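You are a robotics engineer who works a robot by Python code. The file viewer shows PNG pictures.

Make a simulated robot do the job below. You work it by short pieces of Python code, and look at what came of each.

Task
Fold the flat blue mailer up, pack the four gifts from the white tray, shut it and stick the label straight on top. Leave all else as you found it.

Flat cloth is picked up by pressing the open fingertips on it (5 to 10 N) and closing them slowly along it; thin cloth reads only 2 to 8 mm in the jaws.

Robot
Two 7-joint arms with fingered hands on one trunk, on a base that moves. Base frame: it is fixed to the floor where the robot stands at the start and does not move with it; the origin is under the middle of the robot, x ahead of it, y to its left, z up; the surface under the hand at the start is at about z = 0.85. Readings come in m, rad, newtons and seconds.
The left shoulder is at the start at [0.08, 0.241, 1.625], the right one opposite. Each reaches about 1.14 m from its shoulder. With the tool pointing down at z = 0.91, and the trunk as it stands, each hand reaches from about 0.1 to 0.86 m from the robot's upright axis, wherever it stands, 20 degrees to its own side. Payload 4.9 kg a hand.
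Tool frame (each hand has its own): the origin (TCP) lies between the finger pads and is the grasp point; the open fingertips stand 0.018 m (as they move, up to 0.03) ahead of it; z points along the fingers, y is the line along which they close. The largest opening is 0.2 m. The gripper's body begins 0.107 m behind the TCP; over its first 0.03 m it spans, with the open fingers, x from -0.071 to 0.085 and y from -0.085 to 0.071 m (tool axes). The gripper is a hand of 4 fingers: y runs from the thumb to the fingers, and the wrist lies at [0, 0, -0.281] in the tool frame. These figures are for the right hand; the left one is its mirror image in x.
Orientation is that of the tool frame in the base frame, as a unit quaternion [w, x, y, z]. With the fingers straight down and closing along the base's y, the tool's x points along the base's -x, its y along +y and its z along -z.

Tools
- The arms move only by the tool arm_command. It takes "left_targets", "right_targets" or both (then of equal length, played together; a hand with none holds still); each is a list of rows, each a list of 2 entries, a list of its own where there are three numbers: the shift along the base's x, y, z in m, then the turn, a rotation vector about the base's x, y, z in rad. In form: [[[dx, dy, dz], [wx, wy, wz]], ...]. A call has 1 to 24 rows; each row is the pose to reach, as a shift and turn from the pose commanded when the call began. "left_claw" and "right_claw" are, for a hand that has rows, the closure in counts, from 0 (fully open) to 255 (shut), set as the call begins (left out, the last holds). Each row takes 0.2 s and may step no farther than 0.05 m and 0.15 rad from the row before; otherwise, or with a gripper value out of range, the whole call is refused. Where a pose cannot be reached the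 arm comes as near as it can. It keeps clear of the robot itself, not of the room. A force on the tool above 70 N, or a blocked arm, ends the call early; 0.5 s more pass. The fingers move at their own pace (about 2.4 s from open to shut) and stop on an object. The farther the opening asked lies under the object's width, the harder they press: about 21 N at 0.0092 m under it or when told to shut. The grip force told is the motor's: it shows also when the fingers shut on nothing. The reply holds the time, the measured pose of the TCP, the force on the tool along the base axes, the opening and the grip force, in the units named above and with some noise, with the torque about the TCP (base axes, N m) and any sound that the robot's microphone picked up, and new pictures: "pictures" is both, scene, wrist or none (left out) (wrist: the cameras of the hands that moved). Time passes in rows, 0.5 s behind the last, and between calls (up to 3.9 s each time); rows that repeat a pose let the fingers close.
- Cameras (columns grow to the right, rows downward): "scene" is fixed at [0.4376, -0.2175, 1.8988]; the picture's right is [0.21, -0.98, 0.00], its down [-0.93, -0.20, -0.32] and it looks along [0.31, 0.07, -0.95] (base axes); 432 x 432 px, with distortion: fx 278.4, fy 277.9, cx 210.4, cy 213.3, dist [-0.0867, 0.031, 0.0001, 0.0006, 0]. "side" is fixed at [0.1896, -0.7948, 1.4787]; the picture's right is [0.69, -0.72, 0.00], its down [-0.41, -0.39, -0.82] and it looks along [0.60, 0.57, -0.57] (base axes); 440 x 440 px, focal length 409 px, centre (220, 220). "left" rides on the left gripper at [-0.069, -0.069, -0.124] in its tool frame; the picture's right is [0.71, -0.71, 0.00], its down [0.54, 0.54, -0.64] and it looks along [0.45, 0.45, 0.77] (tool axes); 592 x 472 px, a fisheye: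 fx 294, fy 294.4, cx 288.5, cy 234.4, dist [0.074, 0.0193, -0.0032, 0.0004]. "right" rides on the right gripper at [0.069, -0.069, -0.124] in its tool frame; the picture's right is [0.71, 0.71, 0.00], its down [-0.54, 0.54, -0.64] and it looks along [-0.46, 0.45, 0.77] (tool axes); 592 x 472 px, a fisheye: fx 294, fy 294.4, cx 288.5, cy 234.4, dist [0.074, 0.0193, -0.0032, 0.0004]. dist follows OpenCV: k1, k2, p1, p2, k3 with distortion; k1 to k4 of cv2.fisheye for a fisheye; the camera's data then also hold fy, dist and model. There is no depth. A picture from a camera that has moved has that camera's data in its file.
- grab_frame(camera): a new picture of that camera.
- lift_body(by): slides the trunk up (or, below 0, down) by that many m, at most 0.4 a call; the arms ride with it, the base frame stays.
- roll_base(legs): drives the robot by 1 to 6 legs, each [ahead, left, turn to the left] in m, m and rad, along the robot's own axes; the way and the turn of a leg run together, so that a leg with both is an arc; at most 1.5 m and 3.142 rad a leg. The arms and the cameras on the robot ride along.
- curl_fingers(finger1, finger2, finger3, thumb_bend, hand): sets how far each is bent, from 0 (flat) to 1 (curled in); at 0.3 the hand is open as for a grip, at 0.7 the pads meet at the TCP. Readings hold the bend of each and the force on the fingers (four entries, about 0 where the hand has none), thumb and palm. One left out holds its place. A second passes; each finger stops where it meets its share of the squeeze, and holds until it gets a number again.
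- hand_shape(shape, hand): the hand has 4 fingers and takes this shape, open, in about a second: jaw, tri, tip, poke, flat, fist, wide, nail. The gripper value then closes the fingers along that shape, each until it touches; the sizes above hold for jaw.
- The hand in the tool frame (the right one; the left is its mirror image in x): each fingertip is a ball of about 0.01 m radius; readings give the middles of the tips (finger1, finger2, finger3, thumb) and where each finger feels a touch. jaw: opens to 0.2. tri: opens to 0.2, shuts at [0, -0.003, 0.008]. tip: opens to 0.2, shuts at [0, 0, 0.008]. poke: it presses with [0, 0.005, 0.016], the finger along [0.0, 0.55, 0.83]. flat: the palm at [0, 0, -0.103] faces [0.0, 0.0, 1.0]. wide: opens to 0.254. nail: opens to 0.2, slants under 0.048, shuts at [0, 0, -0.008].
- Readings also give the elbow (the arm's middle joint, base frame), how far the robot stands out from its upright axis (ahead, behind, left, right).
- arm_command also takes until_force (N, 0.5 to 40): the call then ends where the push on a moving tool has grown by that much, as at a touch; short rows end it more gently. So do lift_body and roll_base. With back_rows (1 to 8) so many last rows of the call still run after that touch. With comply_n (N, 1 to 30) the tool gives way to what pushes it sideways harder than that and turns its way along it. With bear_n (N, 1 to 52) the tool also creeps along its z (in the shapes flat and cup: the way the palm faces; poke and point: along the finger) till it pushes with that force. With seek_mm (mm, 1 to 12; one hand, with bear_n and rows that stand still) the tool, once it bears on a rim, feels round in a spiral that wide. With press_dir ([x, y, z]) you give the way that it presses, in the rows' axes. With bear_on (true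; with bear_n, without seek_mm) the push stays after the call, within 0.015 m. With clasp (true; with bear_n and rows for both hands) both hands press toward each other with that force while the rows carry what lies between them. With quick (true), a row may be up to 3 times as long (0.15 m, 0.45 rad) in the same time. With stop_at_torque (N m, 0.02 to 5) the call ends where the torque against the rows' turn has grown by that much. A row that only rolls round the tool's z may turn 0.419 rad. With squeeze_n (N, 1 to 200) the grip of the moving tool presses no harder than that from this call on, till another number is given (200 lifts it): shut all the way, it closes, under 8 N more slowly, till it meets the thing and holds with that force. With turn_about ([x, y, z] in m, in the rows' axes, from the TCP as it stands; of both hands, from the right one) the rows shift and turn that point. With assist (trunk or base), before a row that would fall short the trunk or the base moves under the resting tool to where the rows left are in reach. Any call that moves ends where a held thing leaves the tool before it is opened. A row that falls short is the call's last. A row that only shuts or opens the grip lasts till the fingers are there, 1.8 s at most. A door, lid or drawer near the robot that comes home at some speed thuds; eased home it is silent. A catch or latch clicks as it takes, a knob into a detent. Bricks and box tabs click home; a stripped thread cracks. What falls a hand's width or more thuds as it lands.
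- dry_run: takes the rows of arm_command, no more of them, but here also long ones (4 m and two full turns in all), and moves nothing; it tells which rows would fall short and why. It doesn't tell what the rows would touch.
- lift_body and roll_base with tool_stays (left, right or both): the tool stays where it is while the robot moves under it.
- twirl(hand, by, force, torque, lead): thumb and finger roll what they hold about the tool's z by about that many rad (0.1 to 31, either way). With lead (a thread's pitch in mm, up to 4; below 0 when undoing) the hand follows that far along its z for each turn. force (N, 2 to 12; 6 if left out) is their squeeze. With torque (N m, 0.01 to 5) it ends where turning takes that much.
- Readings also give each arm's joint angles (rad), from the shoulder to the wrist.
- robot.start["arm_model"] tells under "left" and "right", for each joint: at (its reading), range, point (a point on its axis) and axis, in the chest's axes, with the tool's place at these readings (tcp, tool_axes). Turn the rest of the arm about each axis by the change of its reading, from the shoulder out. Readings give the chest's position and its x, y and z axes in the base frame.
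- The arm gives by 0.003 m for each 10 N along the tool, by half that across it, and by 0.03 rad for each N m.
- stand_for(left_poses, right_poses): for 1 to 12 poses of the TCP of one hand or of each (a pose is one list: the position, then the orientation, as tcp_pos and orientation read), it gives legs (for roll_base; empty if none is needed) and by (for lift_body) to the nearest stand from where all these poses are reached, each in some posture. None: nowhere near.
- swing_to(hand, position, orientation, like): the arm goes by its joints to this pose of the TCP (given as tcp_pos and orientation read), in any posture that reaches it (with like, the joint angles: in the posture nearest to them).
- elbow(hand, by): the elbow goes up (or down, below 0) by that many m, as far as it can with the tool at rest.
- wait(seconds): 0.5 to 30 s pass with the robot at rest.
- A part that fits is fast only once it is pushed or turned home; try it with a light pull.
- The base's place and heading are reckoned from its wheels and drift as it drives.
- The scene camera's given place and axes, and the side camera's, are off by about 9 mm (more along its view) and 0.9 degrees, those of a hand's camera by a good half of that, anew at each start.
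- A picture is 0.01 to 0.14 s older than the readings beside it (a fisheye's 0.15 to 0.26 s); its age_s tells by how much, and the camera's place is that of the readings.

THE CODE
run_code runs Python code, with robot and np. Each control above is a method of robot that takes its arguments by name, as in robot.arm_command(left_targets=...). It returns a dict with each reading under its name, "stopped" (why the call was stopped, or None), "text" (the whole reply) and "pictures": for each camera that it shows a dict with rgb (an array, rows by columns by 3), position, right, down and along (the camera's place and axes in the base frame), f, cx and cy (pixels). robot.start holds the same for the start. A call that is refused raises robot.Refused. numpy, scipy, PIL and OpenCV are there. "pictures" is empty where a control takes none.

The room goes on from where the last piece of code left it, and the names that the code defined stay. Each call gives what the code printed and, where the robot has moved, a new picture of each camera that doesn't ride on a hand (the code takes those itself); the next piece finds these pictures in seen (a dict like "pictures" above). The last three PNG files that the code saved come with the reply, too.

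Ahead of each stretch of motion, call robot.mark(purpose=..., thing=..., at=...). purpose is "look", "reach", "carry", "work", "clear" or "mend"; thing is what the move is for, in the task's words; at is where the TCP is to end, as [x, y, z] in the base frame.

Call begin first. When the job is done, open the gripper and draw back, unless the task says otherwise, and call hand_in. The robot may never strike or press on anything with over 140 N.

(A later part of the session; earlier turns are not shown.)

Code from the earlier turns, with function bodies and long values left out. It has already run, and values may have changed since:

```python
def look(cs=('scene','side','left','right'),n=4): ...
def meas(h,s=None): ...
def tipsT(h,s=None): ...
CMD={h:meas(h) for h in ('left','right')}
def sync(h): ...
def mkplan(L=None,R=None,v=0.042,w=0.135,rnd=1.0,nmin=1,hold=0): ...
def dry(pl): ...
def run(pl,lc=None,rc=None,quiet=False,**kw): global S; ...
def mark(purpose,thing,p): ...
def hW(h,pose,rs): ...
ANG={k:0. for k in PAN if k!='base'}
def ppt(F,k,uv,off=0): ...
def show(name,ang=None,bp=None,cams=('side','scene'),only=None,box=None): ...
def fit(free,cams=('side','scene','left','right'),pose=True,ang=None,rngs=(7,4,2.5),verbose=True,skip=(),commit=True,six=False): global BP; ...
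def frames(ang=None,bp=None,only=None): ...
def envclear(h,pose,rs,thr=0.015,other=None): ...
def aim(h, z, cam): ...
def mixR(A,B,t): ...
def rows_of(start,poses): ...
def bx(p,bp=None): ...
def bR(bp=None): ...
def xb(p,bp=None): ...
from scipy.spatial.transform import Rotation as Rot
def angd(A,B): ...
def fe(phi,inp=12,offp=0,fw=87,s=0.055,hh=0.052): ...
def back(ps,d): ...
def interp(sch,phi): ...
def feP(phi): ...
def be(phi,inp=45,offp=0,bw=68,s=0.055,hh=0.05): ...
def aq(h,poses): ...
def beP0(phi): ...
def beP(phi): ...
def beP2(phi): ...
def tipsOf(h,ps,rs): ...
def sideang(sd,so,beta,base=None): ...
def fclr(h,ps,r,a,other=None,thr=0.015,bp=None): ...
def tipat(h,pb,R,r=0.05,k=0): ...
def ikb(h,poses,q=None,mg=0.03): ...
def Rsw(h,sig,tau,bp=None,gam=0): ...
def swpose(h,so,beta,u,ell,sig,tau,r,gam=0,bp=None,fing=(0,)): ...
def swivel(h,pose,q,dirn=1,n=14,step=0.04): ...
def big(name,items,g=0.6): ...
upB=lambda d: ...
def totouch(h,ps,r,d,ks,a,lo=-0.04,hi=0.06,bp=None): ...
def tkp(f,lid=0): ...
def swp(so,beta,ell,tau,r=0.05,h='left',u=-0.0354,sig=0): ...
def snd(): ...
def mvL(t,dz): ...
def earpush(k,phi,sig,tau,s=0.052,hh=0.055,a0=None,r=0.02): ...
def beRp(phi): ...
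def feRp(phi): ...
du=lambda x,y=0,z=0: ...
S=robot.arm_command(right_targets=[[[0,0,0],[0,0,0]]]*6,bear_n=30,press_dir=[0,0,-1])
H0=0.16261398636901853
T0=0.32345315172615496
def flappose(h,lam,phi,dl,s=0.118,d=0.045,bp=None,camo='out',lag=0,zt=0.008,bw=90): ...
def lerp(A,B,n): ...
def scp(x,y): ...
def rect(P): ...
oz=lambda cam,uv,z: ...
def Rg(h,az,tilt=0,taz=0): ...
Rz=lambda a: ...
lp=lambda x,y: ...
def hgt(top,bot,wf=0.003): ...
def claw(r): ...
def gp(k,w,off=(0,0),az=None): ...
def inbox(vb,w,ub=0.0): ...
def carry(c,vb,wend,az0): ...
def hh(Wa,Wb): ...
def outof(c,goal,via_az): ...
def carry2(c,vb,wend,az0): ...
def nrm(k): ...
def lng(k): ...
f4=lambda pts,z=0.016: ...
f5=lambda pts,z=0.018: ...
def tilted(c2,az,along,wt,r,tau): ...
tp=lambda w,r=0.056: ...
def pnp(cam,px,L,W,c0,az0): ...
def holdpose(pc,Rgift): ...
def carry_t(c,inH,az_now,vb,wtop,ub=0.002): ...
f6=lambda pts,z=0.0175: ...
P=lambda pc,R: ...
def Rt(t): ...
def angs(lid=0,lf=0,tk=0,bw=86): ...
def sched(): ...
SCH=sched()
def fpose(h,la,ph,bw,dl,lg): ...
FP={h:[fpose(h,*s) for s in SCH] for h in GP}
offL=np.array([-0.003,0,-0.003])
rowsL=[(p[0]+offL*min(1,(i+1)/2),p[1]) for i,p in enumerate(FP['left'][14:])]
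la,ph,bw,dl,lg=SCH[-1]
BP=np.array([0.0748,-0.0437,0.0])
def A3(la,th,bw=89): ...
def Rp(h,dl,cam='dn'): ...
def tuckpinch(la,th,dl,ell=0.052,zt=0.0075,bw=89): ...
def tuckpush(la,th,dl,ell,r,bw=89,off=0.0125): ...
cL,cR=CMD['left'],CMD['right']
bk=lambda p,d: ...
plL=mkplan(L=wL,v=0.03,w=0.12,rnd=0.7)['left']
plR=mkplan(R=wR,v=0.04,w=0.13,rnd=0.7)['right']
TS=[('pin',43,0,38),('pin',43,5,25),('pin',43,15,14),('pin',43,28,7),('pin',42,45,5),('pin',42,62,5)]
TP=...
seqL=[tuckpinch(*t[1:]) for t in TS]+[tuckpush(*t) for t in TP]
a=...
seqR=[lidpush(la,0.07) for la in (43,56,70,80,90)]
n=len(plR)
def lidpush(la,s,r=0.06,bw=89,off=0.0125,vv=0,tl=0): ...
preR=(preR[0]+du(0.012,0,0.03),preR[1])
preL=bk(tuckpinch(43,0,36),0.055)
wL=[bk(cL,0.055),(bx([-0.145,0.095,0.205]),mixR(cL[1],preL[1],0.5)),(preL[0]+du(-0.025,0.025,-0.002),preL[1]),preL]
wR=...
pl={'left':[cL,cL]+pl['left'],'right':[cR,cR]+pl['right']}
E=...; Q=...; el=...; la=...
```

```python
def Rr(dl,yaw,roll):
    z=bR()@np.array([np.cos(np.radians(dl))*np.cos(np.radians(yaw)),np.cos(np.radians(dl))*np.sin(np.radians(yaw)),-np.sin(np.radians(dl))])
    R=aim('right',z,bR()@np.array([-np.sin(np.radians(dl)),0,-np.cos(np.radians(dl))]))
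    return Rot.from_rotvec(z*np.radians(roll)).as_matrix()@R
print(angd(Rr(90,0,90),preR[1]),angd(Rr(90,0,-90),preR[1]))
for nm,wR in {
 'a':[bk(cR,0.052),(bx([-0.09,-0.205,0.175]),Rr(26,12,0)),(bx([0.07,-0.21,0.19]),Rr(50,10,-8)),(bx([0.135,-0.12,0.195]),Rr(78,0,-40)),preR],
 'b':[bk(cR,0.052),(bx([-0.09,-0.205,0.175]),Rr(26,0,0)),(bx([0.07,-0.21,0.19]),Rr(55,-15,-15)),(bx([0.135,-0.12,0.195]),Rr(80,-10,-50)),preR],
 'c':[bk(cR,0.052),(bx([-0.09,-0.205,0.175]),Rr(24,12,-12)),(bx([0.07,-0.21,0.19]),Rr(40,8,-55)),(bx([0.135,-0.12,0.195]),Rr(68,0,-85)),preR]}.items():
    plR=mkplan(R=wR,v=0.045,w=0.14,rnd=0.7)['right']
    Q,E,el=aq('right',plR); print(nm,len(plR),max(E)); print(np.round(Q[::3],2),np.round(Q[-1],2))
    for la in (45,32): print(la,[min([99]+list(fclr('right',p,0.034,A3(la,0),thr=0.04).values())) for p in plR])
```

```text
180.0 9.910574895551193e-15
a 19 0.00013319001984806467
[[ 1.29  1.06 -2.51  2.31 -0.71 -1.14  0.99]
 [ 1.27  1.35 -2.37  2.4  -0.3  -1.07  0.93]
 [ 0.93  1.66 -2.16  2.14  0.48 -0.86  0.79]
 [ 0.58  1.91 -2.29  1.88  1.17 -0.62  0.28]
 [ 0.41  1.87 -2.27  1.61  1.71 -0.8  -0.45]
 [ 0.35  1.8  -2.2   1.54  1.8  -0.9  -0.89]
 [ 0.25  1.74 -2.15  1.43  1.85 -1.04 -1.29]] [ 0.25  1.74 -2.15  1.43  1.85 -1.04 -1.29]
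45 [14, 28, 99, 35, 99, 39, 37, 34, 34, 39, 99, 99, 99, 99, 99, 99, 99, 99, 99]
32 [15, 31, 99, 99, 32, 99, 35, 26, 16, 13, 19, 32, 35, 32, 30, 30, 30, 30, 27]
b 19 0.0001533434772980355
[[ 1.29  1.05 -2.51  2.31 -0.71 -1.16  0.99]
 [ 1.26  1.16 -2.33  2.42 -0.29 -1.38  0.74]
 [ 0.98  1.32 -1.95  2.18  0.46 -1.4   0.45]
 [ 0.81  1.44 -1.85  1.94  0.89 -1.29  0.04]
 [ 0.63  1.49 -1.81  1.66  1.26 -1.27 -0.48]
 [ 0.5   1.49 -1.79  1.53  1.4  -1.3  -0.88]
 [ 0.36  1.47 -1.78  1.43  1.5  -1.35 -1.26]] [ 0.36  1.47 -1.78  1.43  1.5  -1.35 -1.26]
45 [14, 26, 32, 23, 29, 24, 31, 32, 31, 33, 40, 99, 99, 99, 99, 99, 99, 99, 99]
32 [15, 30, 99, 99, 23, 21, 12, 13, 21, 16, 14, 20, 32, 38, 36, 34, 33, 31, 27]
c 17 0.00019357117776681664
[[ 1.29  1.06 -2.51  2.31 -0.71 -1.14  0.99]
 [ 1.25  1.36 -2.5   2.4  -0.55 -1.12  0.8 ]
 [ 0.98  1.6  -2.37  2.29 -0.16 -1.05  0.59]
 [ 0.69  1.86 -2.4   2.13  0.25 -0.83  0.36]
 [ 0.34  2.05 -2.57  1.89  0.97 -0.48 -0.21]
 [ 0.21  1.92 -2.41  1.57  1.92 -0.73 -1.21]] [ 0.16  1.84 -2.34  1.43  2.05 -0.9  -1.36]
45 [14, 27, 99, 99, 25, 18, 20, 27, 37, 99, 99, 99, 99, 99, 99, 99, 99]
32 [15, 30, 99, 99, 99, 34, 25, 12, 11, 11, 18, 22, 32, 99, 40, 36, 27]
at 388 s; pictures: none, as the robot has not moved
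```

```python
oL=(cL[0]+du(0,0.004,0.001),cL[1]); oR=(cR[0]+du(0,-0.005,0.0),cR[1])
CMD['left'],CMD['right']=oL,oR
wR=[bk(oR,0.052),(bx([-0.088,-0.215,0.175]),Rr(27,8,0)),(bx([0.07,-0.225,0.19]),Rr(51,2,-10)),(bx([0.135,-0.125,0.195]),Rr(78,-3,-43)),preR]
wL=[bk(oL,0.052),(bx([-0.138,0.10,0.205]),mixR(cL[1],preL[1],0.55)),(preL[0]+du(-0.02,0.025,-0.002),preL[1]),preL]
pl=mkplan(L=wL,R=wR,v=0.045,w=0.14,rnd=0.7)
CMD['left'],CMD['right']=cL,cR
pl={'left':[oL,oL]+pl['left'],'right':[oR,oR]+pl['right']}
print(len(pl['left']))
for h in pl:
    for la in (45,32): print(h,la,[min([99]+list(fclr(h,p,0.034,A3(la,0),thr=0.04).values())) for p in pl[h]])
res=robot.dry_run(left_targets=rows_of(cL,pl['left']),right_targets=rows_of(cR,pl['right'])); print(res['text'][:300])
if 'every row is in reach' in res['text']:
    mark('reach','lid and tuck flap of the blue mailer',preL[0])
    run(pl,lc=claw(0.034),rc=claw(0.034)); snd()
    V=look()
    ANG.update(A3(43,0))
    fit(['lid','bw','tk'],rngs=(12,7,4,2.5))
    show('a.png',ANG,BP,['left','right'])
    show('b.png',ANG,BP,['scene','side'],box={'side': (40, 80, 320, 380), 'scene': (100, 130, 310, 330)})
```

```text
20
left 45 [6, 6, 4, 10, 20, 33, 36, 35, 34, 35, 33, 28, 22, 19, 20, 23, 28, 31, 29, 23]
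left 32 [6, 6, 4, 9, 20, 33, 99, 99, 99, 99, 99, 99, 99, 99, 99, 99, 99, 99, 99, 38]
right 45 [8, 8, 11, 31, 99, 99, 99, 99, 99, 99, 99, 99, 99, 99, 99, 99, 99, 99, 99, 99]
right 32 [8, 8, 13, 34, 99, 99, 40, 99, 99, 34, 24, 19, 25, 34, 34, 32, 31, 31, 30, 27]
every row is in reach
left fingertips at the last pose, as now bent (base frame): [[0.648, -0.031, 1.113], [0.658, -0.034, 1.127], [0.665, -0.018, 1.128], [0.657, -0.016, 1.117]]
right fingertips at the last pose, as now bent (base frame): [[0.831, -0.107, 1.02], [0.837, -0.093, 1.02], [0.854, -0.1,
L p [-0.0328 -0.0462  0.2757] z [ 0.81  0.   -0.59] F [-0.5 -0.4 -0.7] w 0.0491 g 0.1 ff [0.0, 0.1, 0.0, 0.0, 0.0, 0.1] q [1.01, 0.06, -1.92, 2.44, -0.65, -1.71, -0.2]
R p [ 0.1736 -0.0405  0.1779] z [-0.  0. -1.] F [-0.1 -1.4  0.1] w 0.0479 g 0.0 ff [0.0, 0.0, 1.5, 0.0, 0.0, 1.1] q [0.3, 1.68, -2.06, 1.46, 1.75, -1.1, -1.24]
t 392.4 stopped: None ["left joints allow a turn about the tool's z of: [3.491, -3.142]", "right joints allow a turn about the tool's z of: [4.363, -1.745]"]
SOUND: []
BP [ 0.0786 -0.0356  8.1866] {'lid': (43.3, 35), 'bw': (91.8, 21), 'tk': (-12.2, 106)} n [254, 91, 60, 21] med 1.65
at 392 s; pictures: scene, side, a.png, b.png
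```

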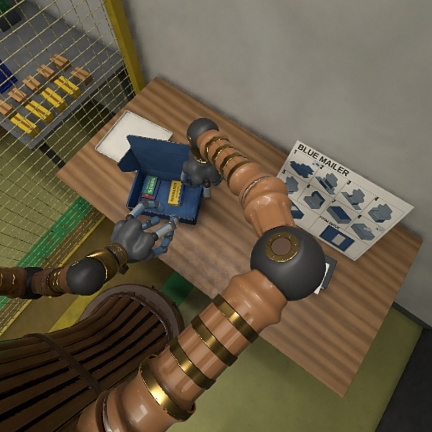

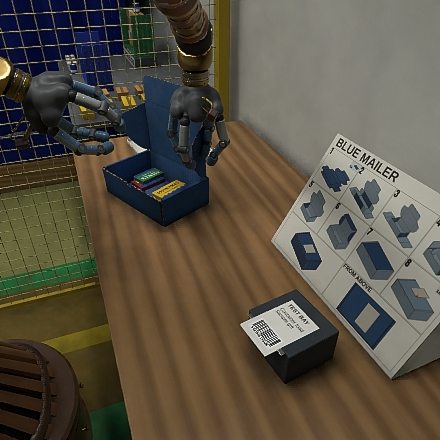

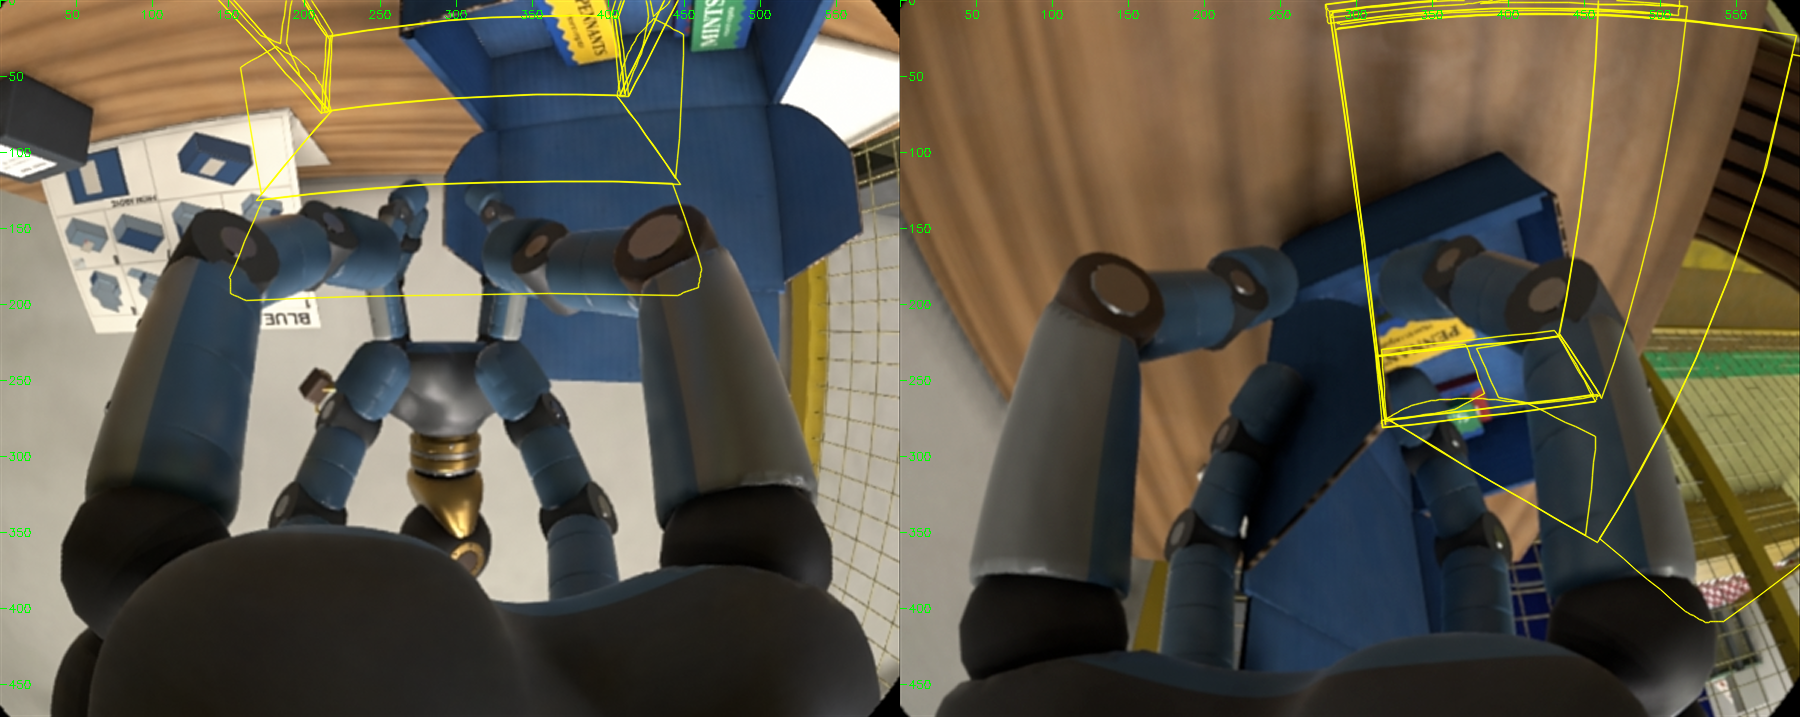

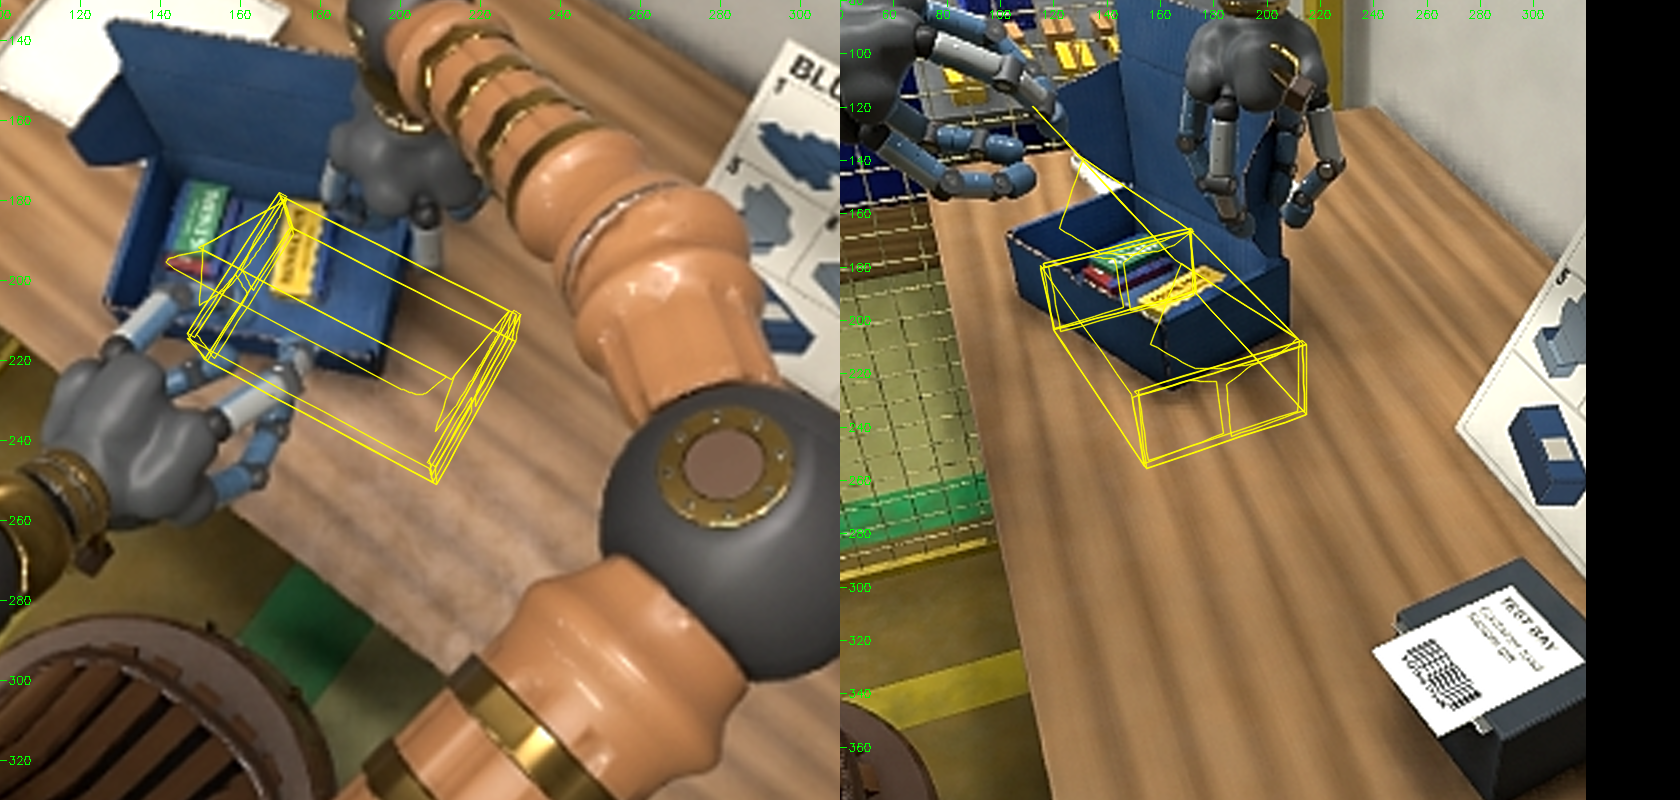

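```python
V=look(n=6)
big('a.png',[('scene',(85,100,235,240),7),('side',(90,60,240,240),5)],g=0.9)
sc=V['scene']
print(np.round(tipsT('right'),3),S.get('right_touch'),S['right_finger forces'])
```

```text
[[ 0.15  -0.065  0.169]
 [ 0.15  -0.017  0.17 ]
 [ 0.197 -0.019  0.17 ]
 [ 0.197 -0.064  0.17 ]] [None, None, [-0.0546, 0.0106, -0.0141], None] [0.0, 0.0, 1.5, 0.0, 0.0, 1.1]
at 392 s; pictures: a.png
```

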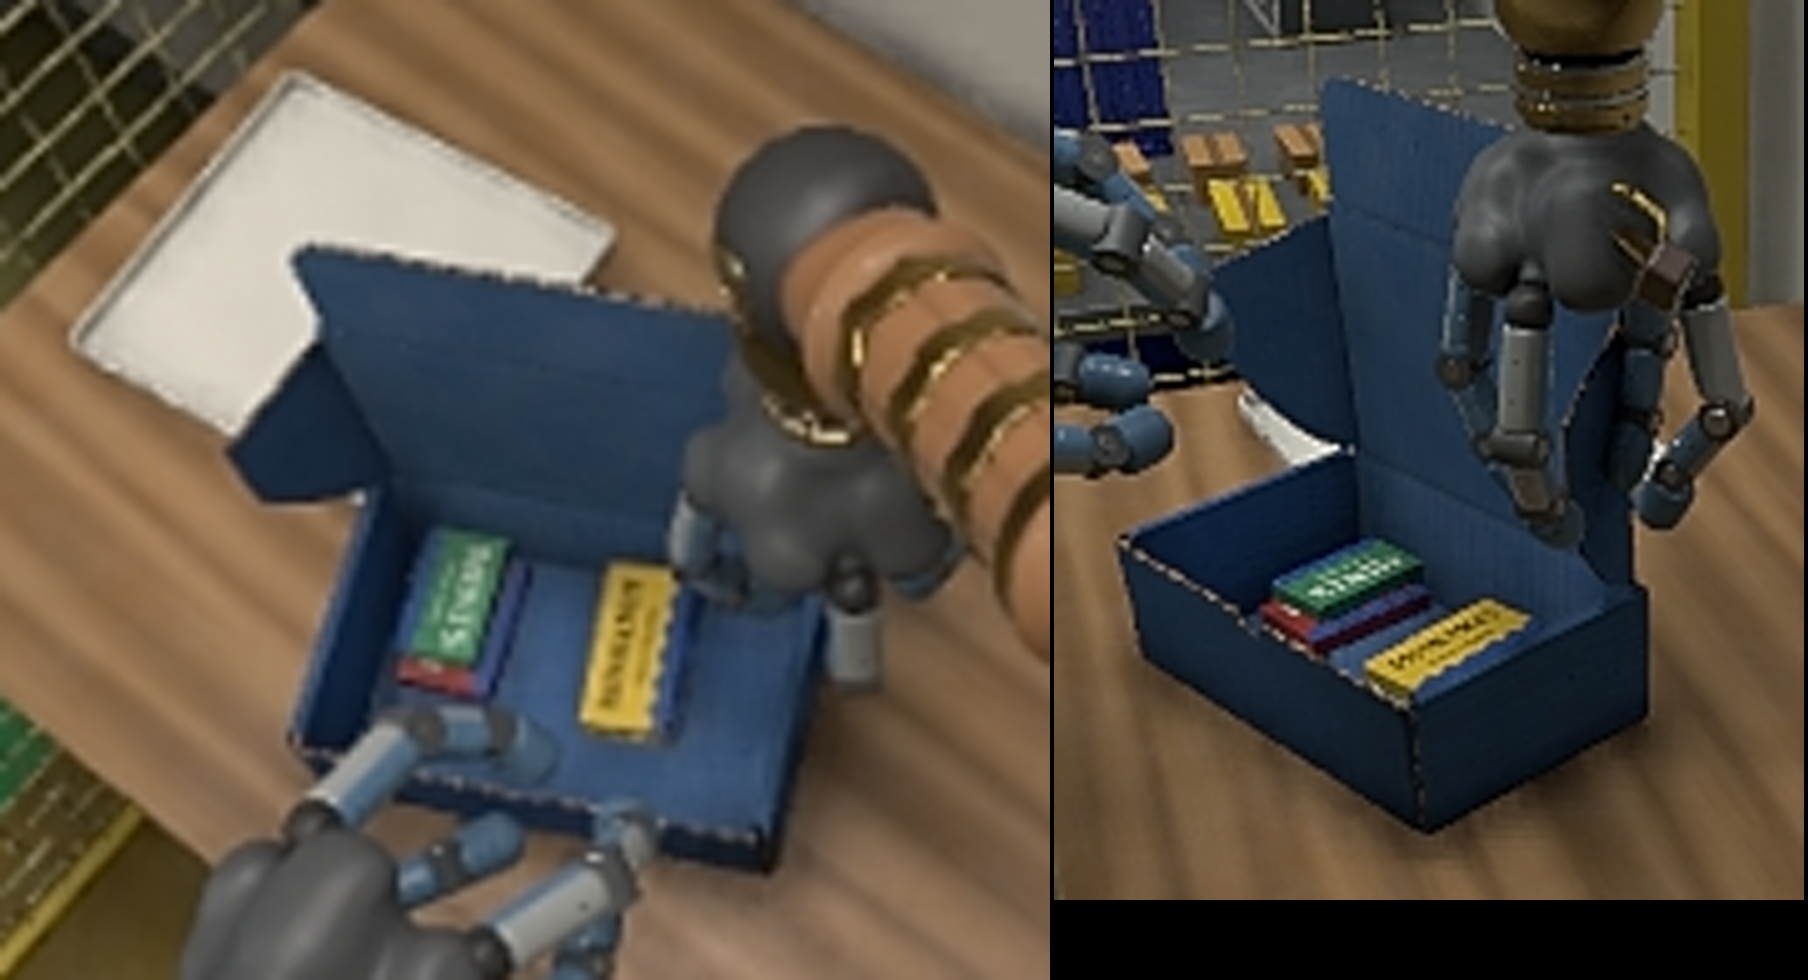

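```python
sd=V['side']
sp=lambda x,y:(85+x/7-0.5,100+y/7-0.5); dp=lambda x,y:(90+(x-1054)/5-0.5,60+y/5-0.5)
FR=oz(sd,dp(1427,833),0.0); FL=oz(sd,dp(1138,655),0); BR=oz(sd,dp(1648,715),0)
print(FR,FL,BR, oz(sc,sp(770,875),0))
yaw=np.degrees(np.arctan2(*(BR-FR)[[1,0]])); c_=(FL+BR)/2; print(c_,yaw,np.degrees(np.arctan2(*(FL-FR)[[1,0]]))-90)
BP=np.array([c_[0],c_[1],yaw]); ANG.update(angs(0,50,0,86)); ANG['lfR']=70
fit(['lid','bw','lfL','lfR'],rngs=(10,7,4,2.5))
fit(['lid','bw','lfL','lfR','tk'],rngs=(4,2.5))
show('a.png',ANG,BP,['left','right'])
show('b.png',ANG,BP,['scene','side'],box={'side': (60, 50, 280, 270), 'scene': (80, 90, 260, 270)})
print('tray now',np.round([oz(sc,sp(*p),0.015)[:2] for p in [(285,68),(620,232),(66,338)]],3).tolist())
print('box back-left',np.round(bx([0.083,0.133,0]),3),np.round(bx([-0.083,0.133,0]),3))
```

```text
[ 0.06836663 -0.06652795  0.        ] [-0.04640162  0.17134593  0.        ] [0.2161339  0.00080745 0.        ] [ 0.06705756 -0.06751222  0.        ]
[0.08486614 0.08607669 0.        ] 24.49806630093444 25.756157021121652
BP [ 0.0856  0.081  25.129 ] {'lid': (3.7, 79), 'bw': (88.7, 66), 'lfL': (61.5, 140), 'lfR': (70.5, 69)} n [445, 310, 230, 163] med 1.16
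BP [ 0.0858  0.0808 25.0283] {'lid': (5.1, 78), 'bw': (88.4, 66), 'lfL': (61.8, 140), 'lfR': (69.0, 70), 'tk': (-4.5, 82)} n [443, 310, 235, 165] med 1.15
tray now [[0.31, 0.528], [0.341, 0.265], [0.076, 0.498]]
box back-left [0.105 0.236 0.   ] [-0.046  0.166  0.   ]
at 392 s; pictures: a.png, b.png
```

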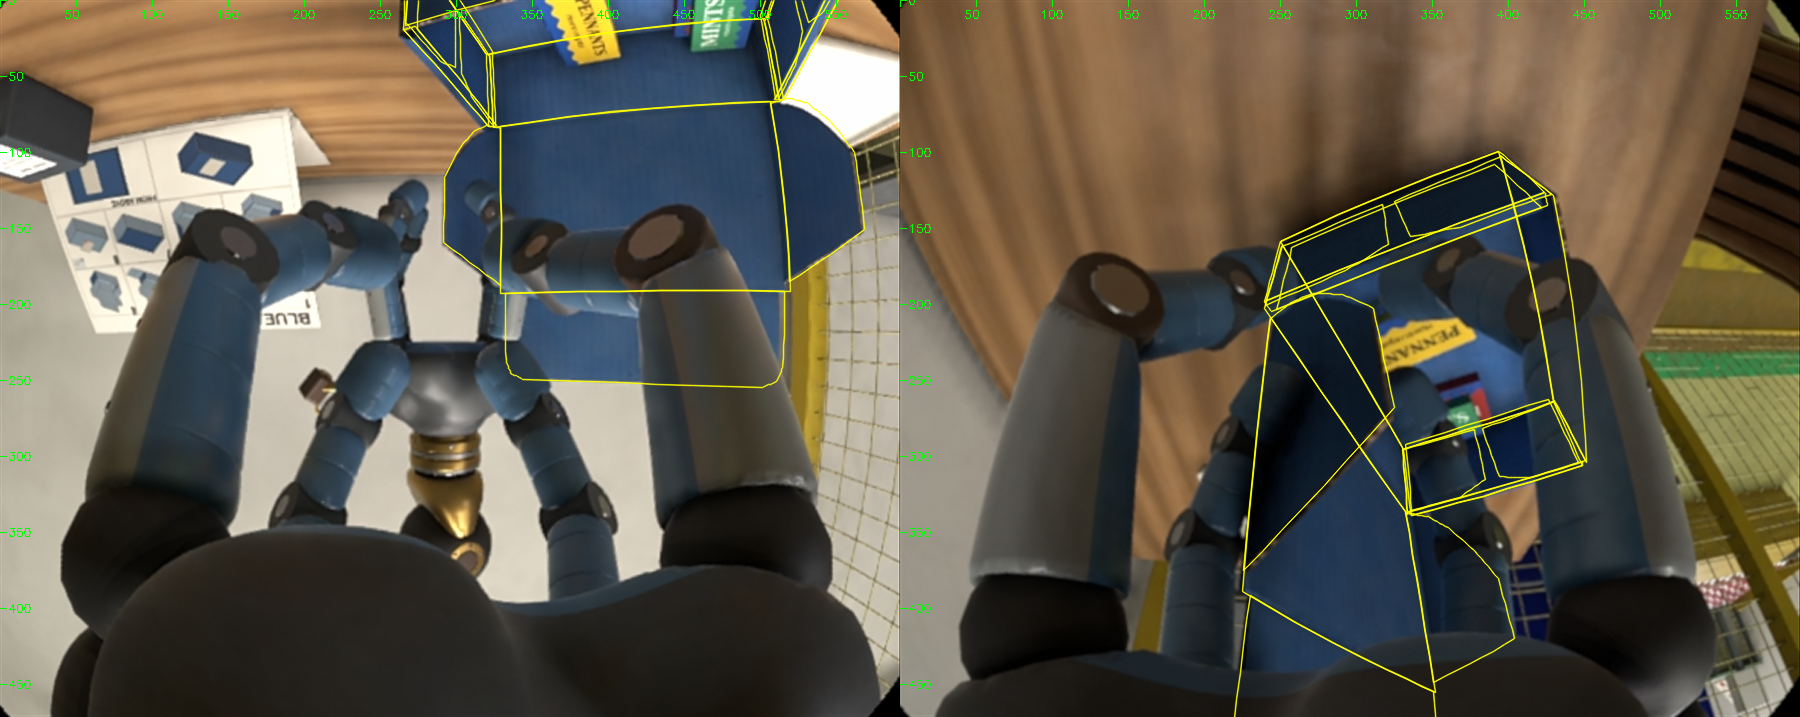

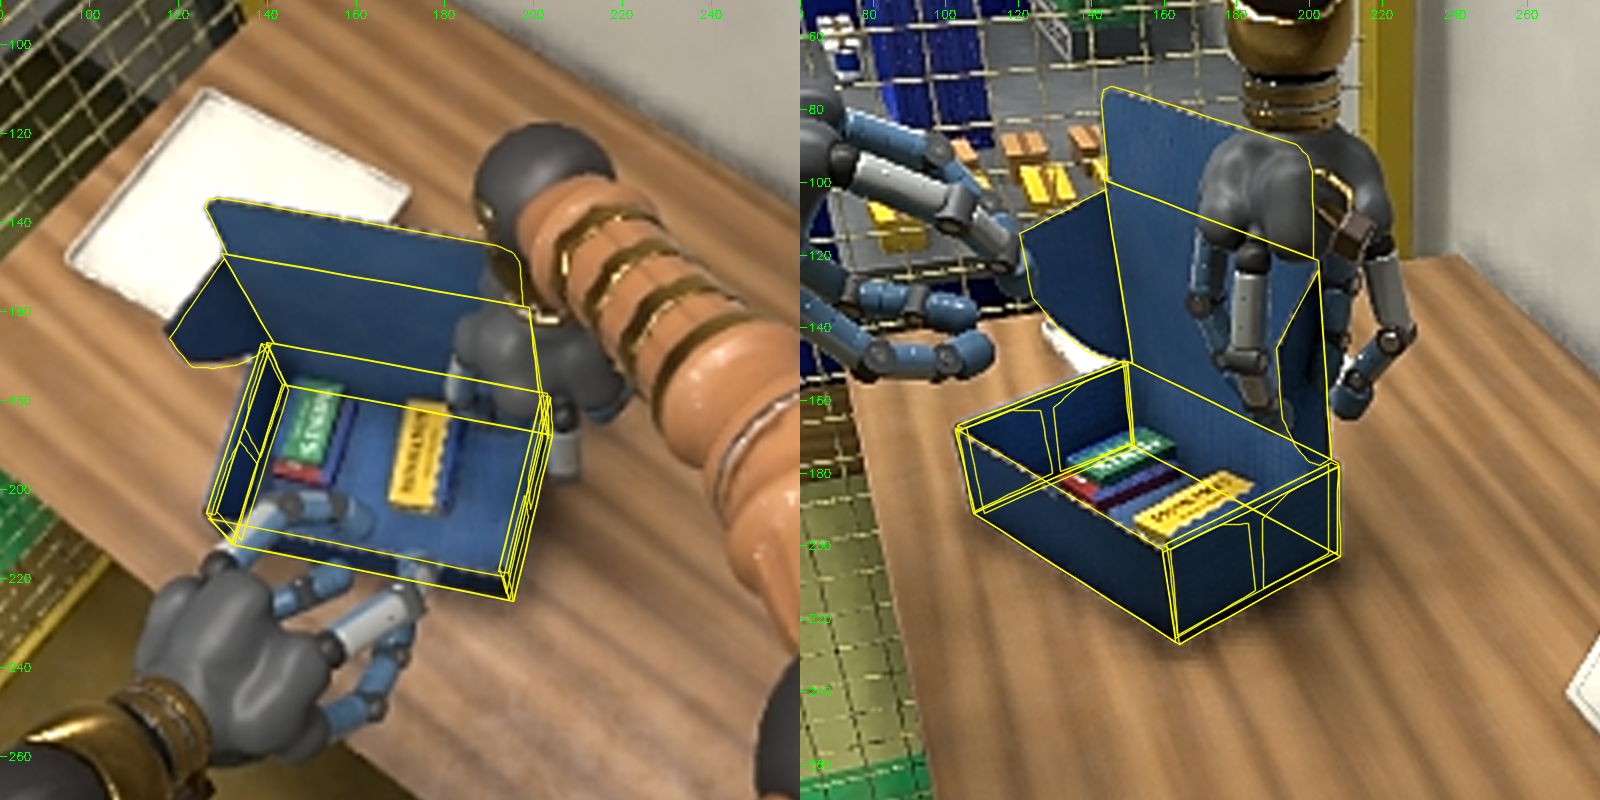

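```python
ANG.update(angs(4,62,0,88)); ANG['lfR']=68
def fp2(h,la,ph,bw,dl,lg,bp,g=None):
    g=g or dict(d=0.043,s=0.119,zt=0.0075)
    return flappose(h,la,ph,dl,camo='dn',lag=lg,bw=bw,bp=bp,**g)
sync('left'); sync('right')
cL,cR=CMD['left'],CMD['right']
GR={'left':fp2('left',4,62,88,62,4,BP),'right':fp2('right',4,63,88,62,4,BP)}
print({h:(np.round(GR[h][0],3),np.round(GR[h][1][:,2],2),round(angd(GR[h][1],CMD[h][1]))) for h in GR})
print('now',fclr('right',cR,0.034,ANG,thr=0.02))
best=[]
for dx in (-0.02,-0.01,0,0.01):
  for dy in (-0.035,-0.02,-0.01,0):
    for dz in (0.0,0.015,0.03):
      for t in (0.2,0.5,0.8):
        via=((cR[0]+GR['right'][0])/2+np.array([dx,dy,dz]),mixR(cR[1],GR['right'][1],t))
        path=lerp(cR,via,4)+lerp(via,GR['right'],4)
        cs=[min([30]+list(fclr('right',p,0.034,dict(ANG,lfR=66),thr=0.03).values())) for p in path]
        best.append((min(cs[1:])+0.3*cs[0]-40*np.linalg.norm([dx,dy,dz]),dx,dy,dz,t,cs))
best.sort(reverse=True)
for b in best[:5]: print(b)
```

```text
{'left': (array([0.061, 0.227, 0.206]), array([ 0.49, -0.08, -0.87]), 25), 'right': (array([ 0.181, -0.031,  0.206]), array([ 0.26,  0.43, -0.87]), 47)}
now {'f1:lfR': 9, 'f2:lfR': 15, 'f3:lid': -5, 'f3:tk': -2, 'f3:lfR': -7, 'body:tk': -7}
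(np.float64(1.7875484503402899), -0.02, -0.035, 0.0, 0.8, [-2, 4, 9, 4, 6, 7, 6, 7])
(np.float64(1.6795349465914744), -0.02, -0.035, 0.015, 0.8, [-2, 4, 8, 4, 5, 7, 5, 7])
(np.float64(1.3900248757758216), -0.02, -0.035, 0.03, 0.8, [-2, 4, 8, 10, 7, 7, 5, 7])
(np.float64(1.2055728090000843), -0.01, -0.02, 0.0, 0.8, [-3, 3, 8, 7, 7, 6, 5, 7])
(np.float64(1.0229670385730993), -0.01, -0.02, 0.015, 0.8, [-3, 3, 8, 6, 7, 5, 5, 7])
at 392 s; pictures: none, as the robot has not moved
```

```python
via=((cR[0]+GR['right'][0])/2+np.array([-0.014,-0.024,0.01]),mixR(cR[1],GR['right'][1],0.8))
endR=bk(GR['right'],0.012)
pR_=lerp(cR,via,7)+lerp(via,endR,4)
preL=bk(GR['left'],0.05)
pL_=mkplan(L=[(np.array([-0.01,0.17,0.275]),mixR(cL[1],preL[1],0.7)),preL],v=0.04,nmin=11)['left']
pl={'left':pL_,'right':pR_}; print(len(pL_),len(pR_))
for h in pl:
    print(h,[min([99]+list(fclr(h,p,0.034,dict(ANG,lfR=64),thr=0.04).values())) for p in pl[h]])
    Q,E,el=aq(h,pl[h]); print(np.round(Q[-1],2),max(E),np.round(el[-1],2))
res=robot.dry_run(left_targets=rows_of(cL,pl['left']),right_targets=rows_of(cR,pl['right'])); print(res['text'][:200])
if 'every row is in reach' in res['text']:
    mark('mend','lid flaps of the blue mailer',endR[0])
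    run(pl); snd()
    V=look()
    fit(['lid','bw','lfL','lfR'],rngs=(7,4,2.5))
    show('a.png',ANG,BP,['left','right'])
```

```text
11 11
left [99, 99, 99, 99, 99, 99, 99, 99, 99, 29, 22]
[ 1.18  0.41 -1.24  2.37  0.43 -1.92 -0.47] 0.008661606129717826 [-0.38  0.37  0.21]
right [-6, -3, 0, 3, 6, 9, 9, 9, 9, 8, 8]
[ 0.59  1.68 -2.01  1.77  1.46 -0.6  -0.46] 3.210659348277886e-05 [-0.08 -0.48  0.64]
left hand would fall short: row 4, 5, 6, 7, 8 (row 4: joint 4 at its end (1 is at the shoulder); short by 0.009 m and 0.017 rad; another posture of the arm reaches the last pose; with assist the robot
at 392 s; pictures: scene, side
```

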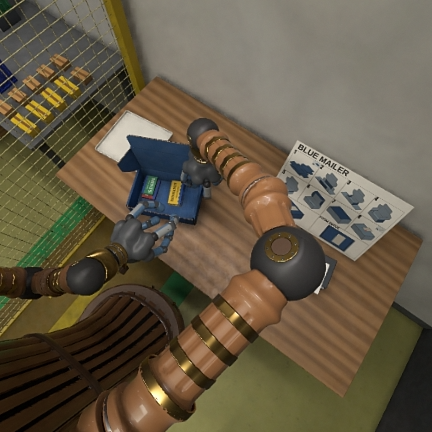

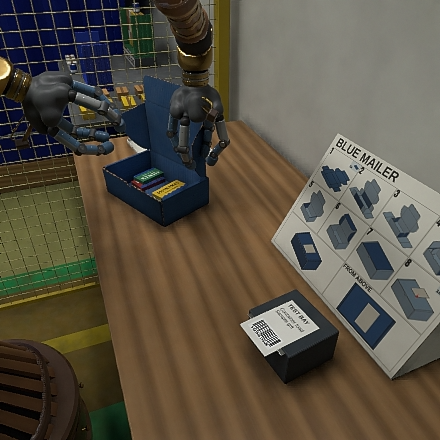

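```python
pL_=mkplan(L=[(np.array([0.022,0.04,0.275]),mixR(cL[1],preL[1],0.7)),(np.array([0.036,0.17,0.275]),preL[1]),preL],v=0.04,nmin=11)['left']
pl={'left':pL_,'right':pR_}; print(len(pL_),len(pR_))
print([min([99]+list(fclr('left',p,0.034,ANG,thr=0.04).values())) for p in pl['left']],[hh(hW('left',a,[0.034]*4),hW('right',b,[0.034]*4)) for a,b in zip(pl['left'],pl['right'])])
Q,E,el=aq('left',pl['left']); print(np.round(Q[::2],2),max(E),np.round(el[-1],2))
res=robot.dry_run(left_targets=rows_of(cL,pl['left']),right_targets=rows_of(cR,pl['right'])); print(res['text'][:200])
if 'every row is in reach' in res['text']:
    mark('mend','lid flaps of the blue mailer',endR[0])
    run(pl); snd()
    V=look()
    fit(['lid','bw','lfL','lfR'],rngs=(7,4,2.5))
    show('a.png',ANG,BP,['left','right'])
```

```text
11 11
[99, 99, 99, 99, 99, 99, 99, 99, 33, 22, 22] [0.089, 0.076, 0.07, 0.069, 0.076, 0.093, 0.115, 0.132, 0.149, 0.163, 0.179]
[[ 1.09 -0.06 -1.82  2.44 -0.56 -1.69 -0.4 ]
 [ 1.44 -0.33 -1.84  2.43 -0.46 -1.76 -0.81]
 [ 1.68 -0.43 -1.87  2.42 -0.4  -1.87 -1.02]
 [ 1.86 -0.47 -1.88  2.42 -0.35 -1.96 -1.18]
 [ 1.87 -0.76 -1.68  2.4  -0.5  -1.91 -1.59]
 [ 1.87 -0.82 -1.58  2.39 -0.48 -1.89 -1.76]] 0.08757246113441074 [-0.34 -0.09  0.31]
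every row is in reach
left fingertips at the last pose, as now bent (base frame): [[0.803, 0.189, 1.082], [0.839, 0.17, 1.106], [0.863, 0.211, 1.104], [0.827, 0.23, 1.08]]
right fingertips at the last
L p [0.0363 0.2314 0.2527] z [ 0.5  -0.09 -0.86] F [-1.4 -0.5  0.1] w 0.0491 g 0.1 ff [0.0, 0.0, 0.1, 0.0, 0.0, 0.0] q [1.32, 0.73, -1.51, 2.4, 0.63, -1.74, -0.15]
R p [ 0.1792 -0.0375  0.2181] z [ 0.26  0.42 -0.87] F [-0.1  0.5 -0.4] w 0.0478 g 0.2 ff [0.1, 0.5, 0.1, 0.0, 0.1, 0.0] q [0.6, 1.69, -2.01, 1.8, 1.44, -0.62, -0.43]
t 398.2 stopped: None ["left joints allow a turn about the tool's z of: [4.189, -3.665]", "right joints allow a turn about the tool's z of: [4.014, -2.443]"]
SOUND: []
BP [ 0.0877  0.0824 25.0351] {'lid': (12.7, 91), 'bw': (89.3, 84), 'lfL': (52.8, 140), 'lfR': (50.8, 75)} n [465, 332, 284, 301] med 1.19
at 398 s; pictures: scene, side, a.png
```

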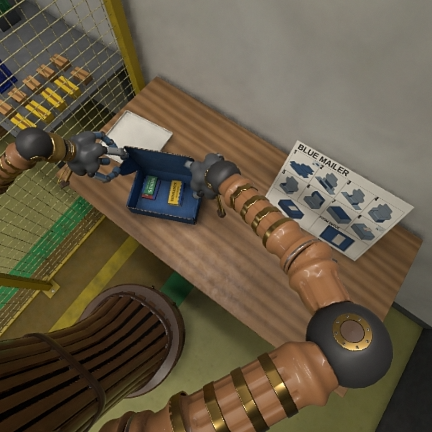

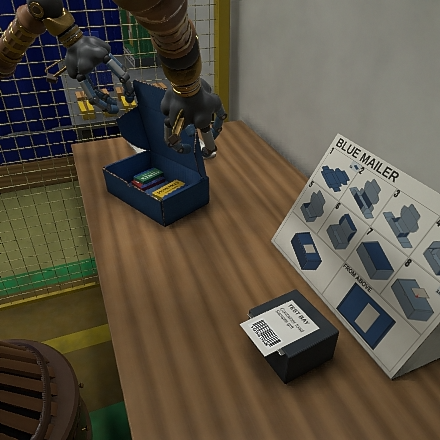

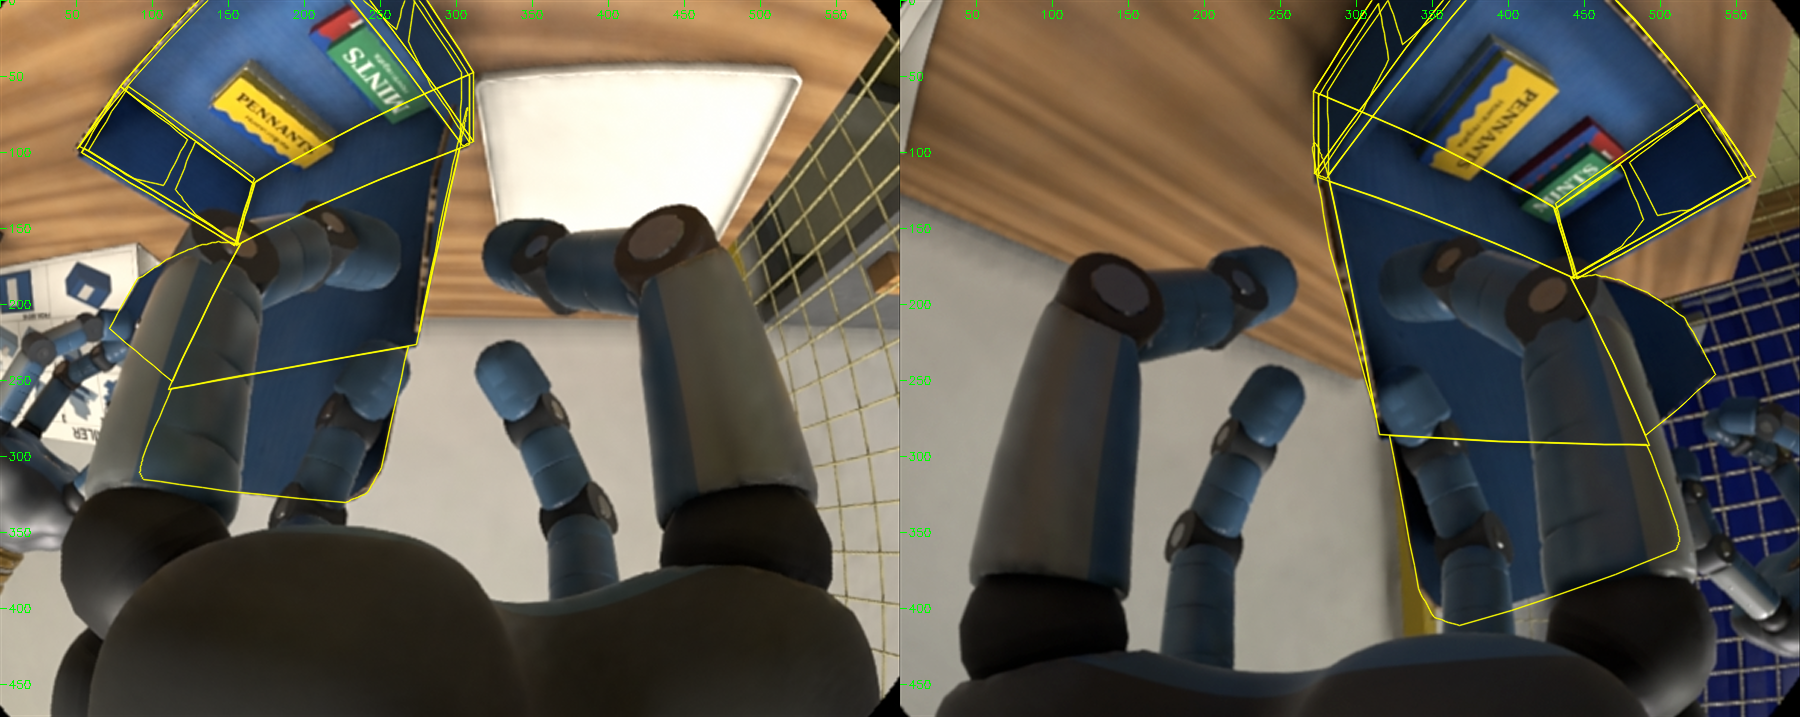

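```python
for h in ('left','right'):
    m=meas(h); print(np.round(CMD[h][0]-m[0],4),round(angd(CMD[h][1],m[1]),1)); CMD[h]=(0.3*CMD[h][0]+0.7*m[0],CMD[h][1])
GR={'left':fp2('left',13.5,53,89,62,4,BP),'right':fp2('right',13.5,52,89,62,4,BP)}
print({h:(np.round(GR[h][0],3),np.round(GR[h][1][:,2],2),round(angd(GR[h][1],CMD[h][1]))) for h in GR})
pl=mkplan(L=[bk(GR['left'],0.028),GR['left']],R=[bk(GR['right'],0.008),GR['right']],v=0.016,w=0.07,rnd=0.5)
for h in pl:
    print(h,[min([99]+list(fclr(h,p,0.034,ANG,thr=0.04).values())) for p in pl[h]])
    Q,E,el=aq(h,pl[h]); print(np.round(Q[-1],2),max(E),np.round(el[-1],2))
res=robot.dry_run(left_targets=rows_of(CMD['left'],pl['left']),right_targets=rows_of(CMD['right'],pl['right'])); print(res['text'][:200])
if 'every row is in reach' in res['text']:
    mark('mend','lid flaps of the blue mailer',GR['left'][0])
    run(pl); snd()
    V=look()
    fit(['lid','bw','lfL','lfR'],rngs=(7,4,2.5))
    show('a.png',ANG,BP,['left','right'])
```

```text
[ 0.0004 -0.0008 -0.003 ] 0.5
[-0.0012  0.0014 -0.0014] 0.7
{'left': (array([0.043, 0.226, 0.197]), array([ 0.61, -0.09, -0.79]), 14), 'right': (array([ 0.17 , -0.044,  0.197]), array([ 0.32,  0.53, -0.79]), 15)}
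left [12, 15, 12, 10, 10, 10]
[ 1.5   0.72 -1.81  2.37  0.42 -1.46 -0.34] 5.419424036885355e-06 [-0.42  0.5   0.27]
right [0, 3, 5, 8, 9, 9]
[ 0.67  1.62 -2.06  1.83  1.27 -0.44 -0.59] 0.0001426445865815472 [-0.09 -0.51  0.61]
every row is in reach
left fingertips at the last pose, as now bent (base frame): [[0.809, 0.186, 1.022], [0.837, 0.161, 1.051], [0.867, 0.198, 1.055], [0.839, 0.222, 1.026]]
right fingertips at the l
L p [0.0424 0.2242 0.1967] z [ 0.61 -0.1  -0.78] F [ 0.4 -0.1 -0.6] w 0.0491 g 0.0 ff [0.0, 0.0, 0.0, 0.0, 0.1, 0.0] q [1.51, 0.73, -1.82, 2.38, 0.42, -1.45, -0.34]
R p [ 0.1682 -0.0453  0.1964] z [ 0.31  0.52 -0.79] F [-0.   0.1 -0.4] w 0.0475 g 0.1 ff [0.1, 0.1, 0.0, 0.0, 0.0, 0.0] q [0.68, 1.63, -2.06, 1.85, 1.24, -0.45, -0.56]
t 400.0 stopped: None ["left joints allow a turn about the tool's z of: [4.363, -3.84]", "right joints allow a turn about the tool's z of: [4.363, -4.887]"]
SOUND: []
BP [ 0.0873  0.0837 25.4735] {'lid': (13.3, 50), 'bw': (89.3, 80), 'lfL': (52.0, 109), 'lfR': (50.3, 73)} n [404, 328, 270, 308] med 1.18
at 400 s; pictures: scene, side, a.png
```

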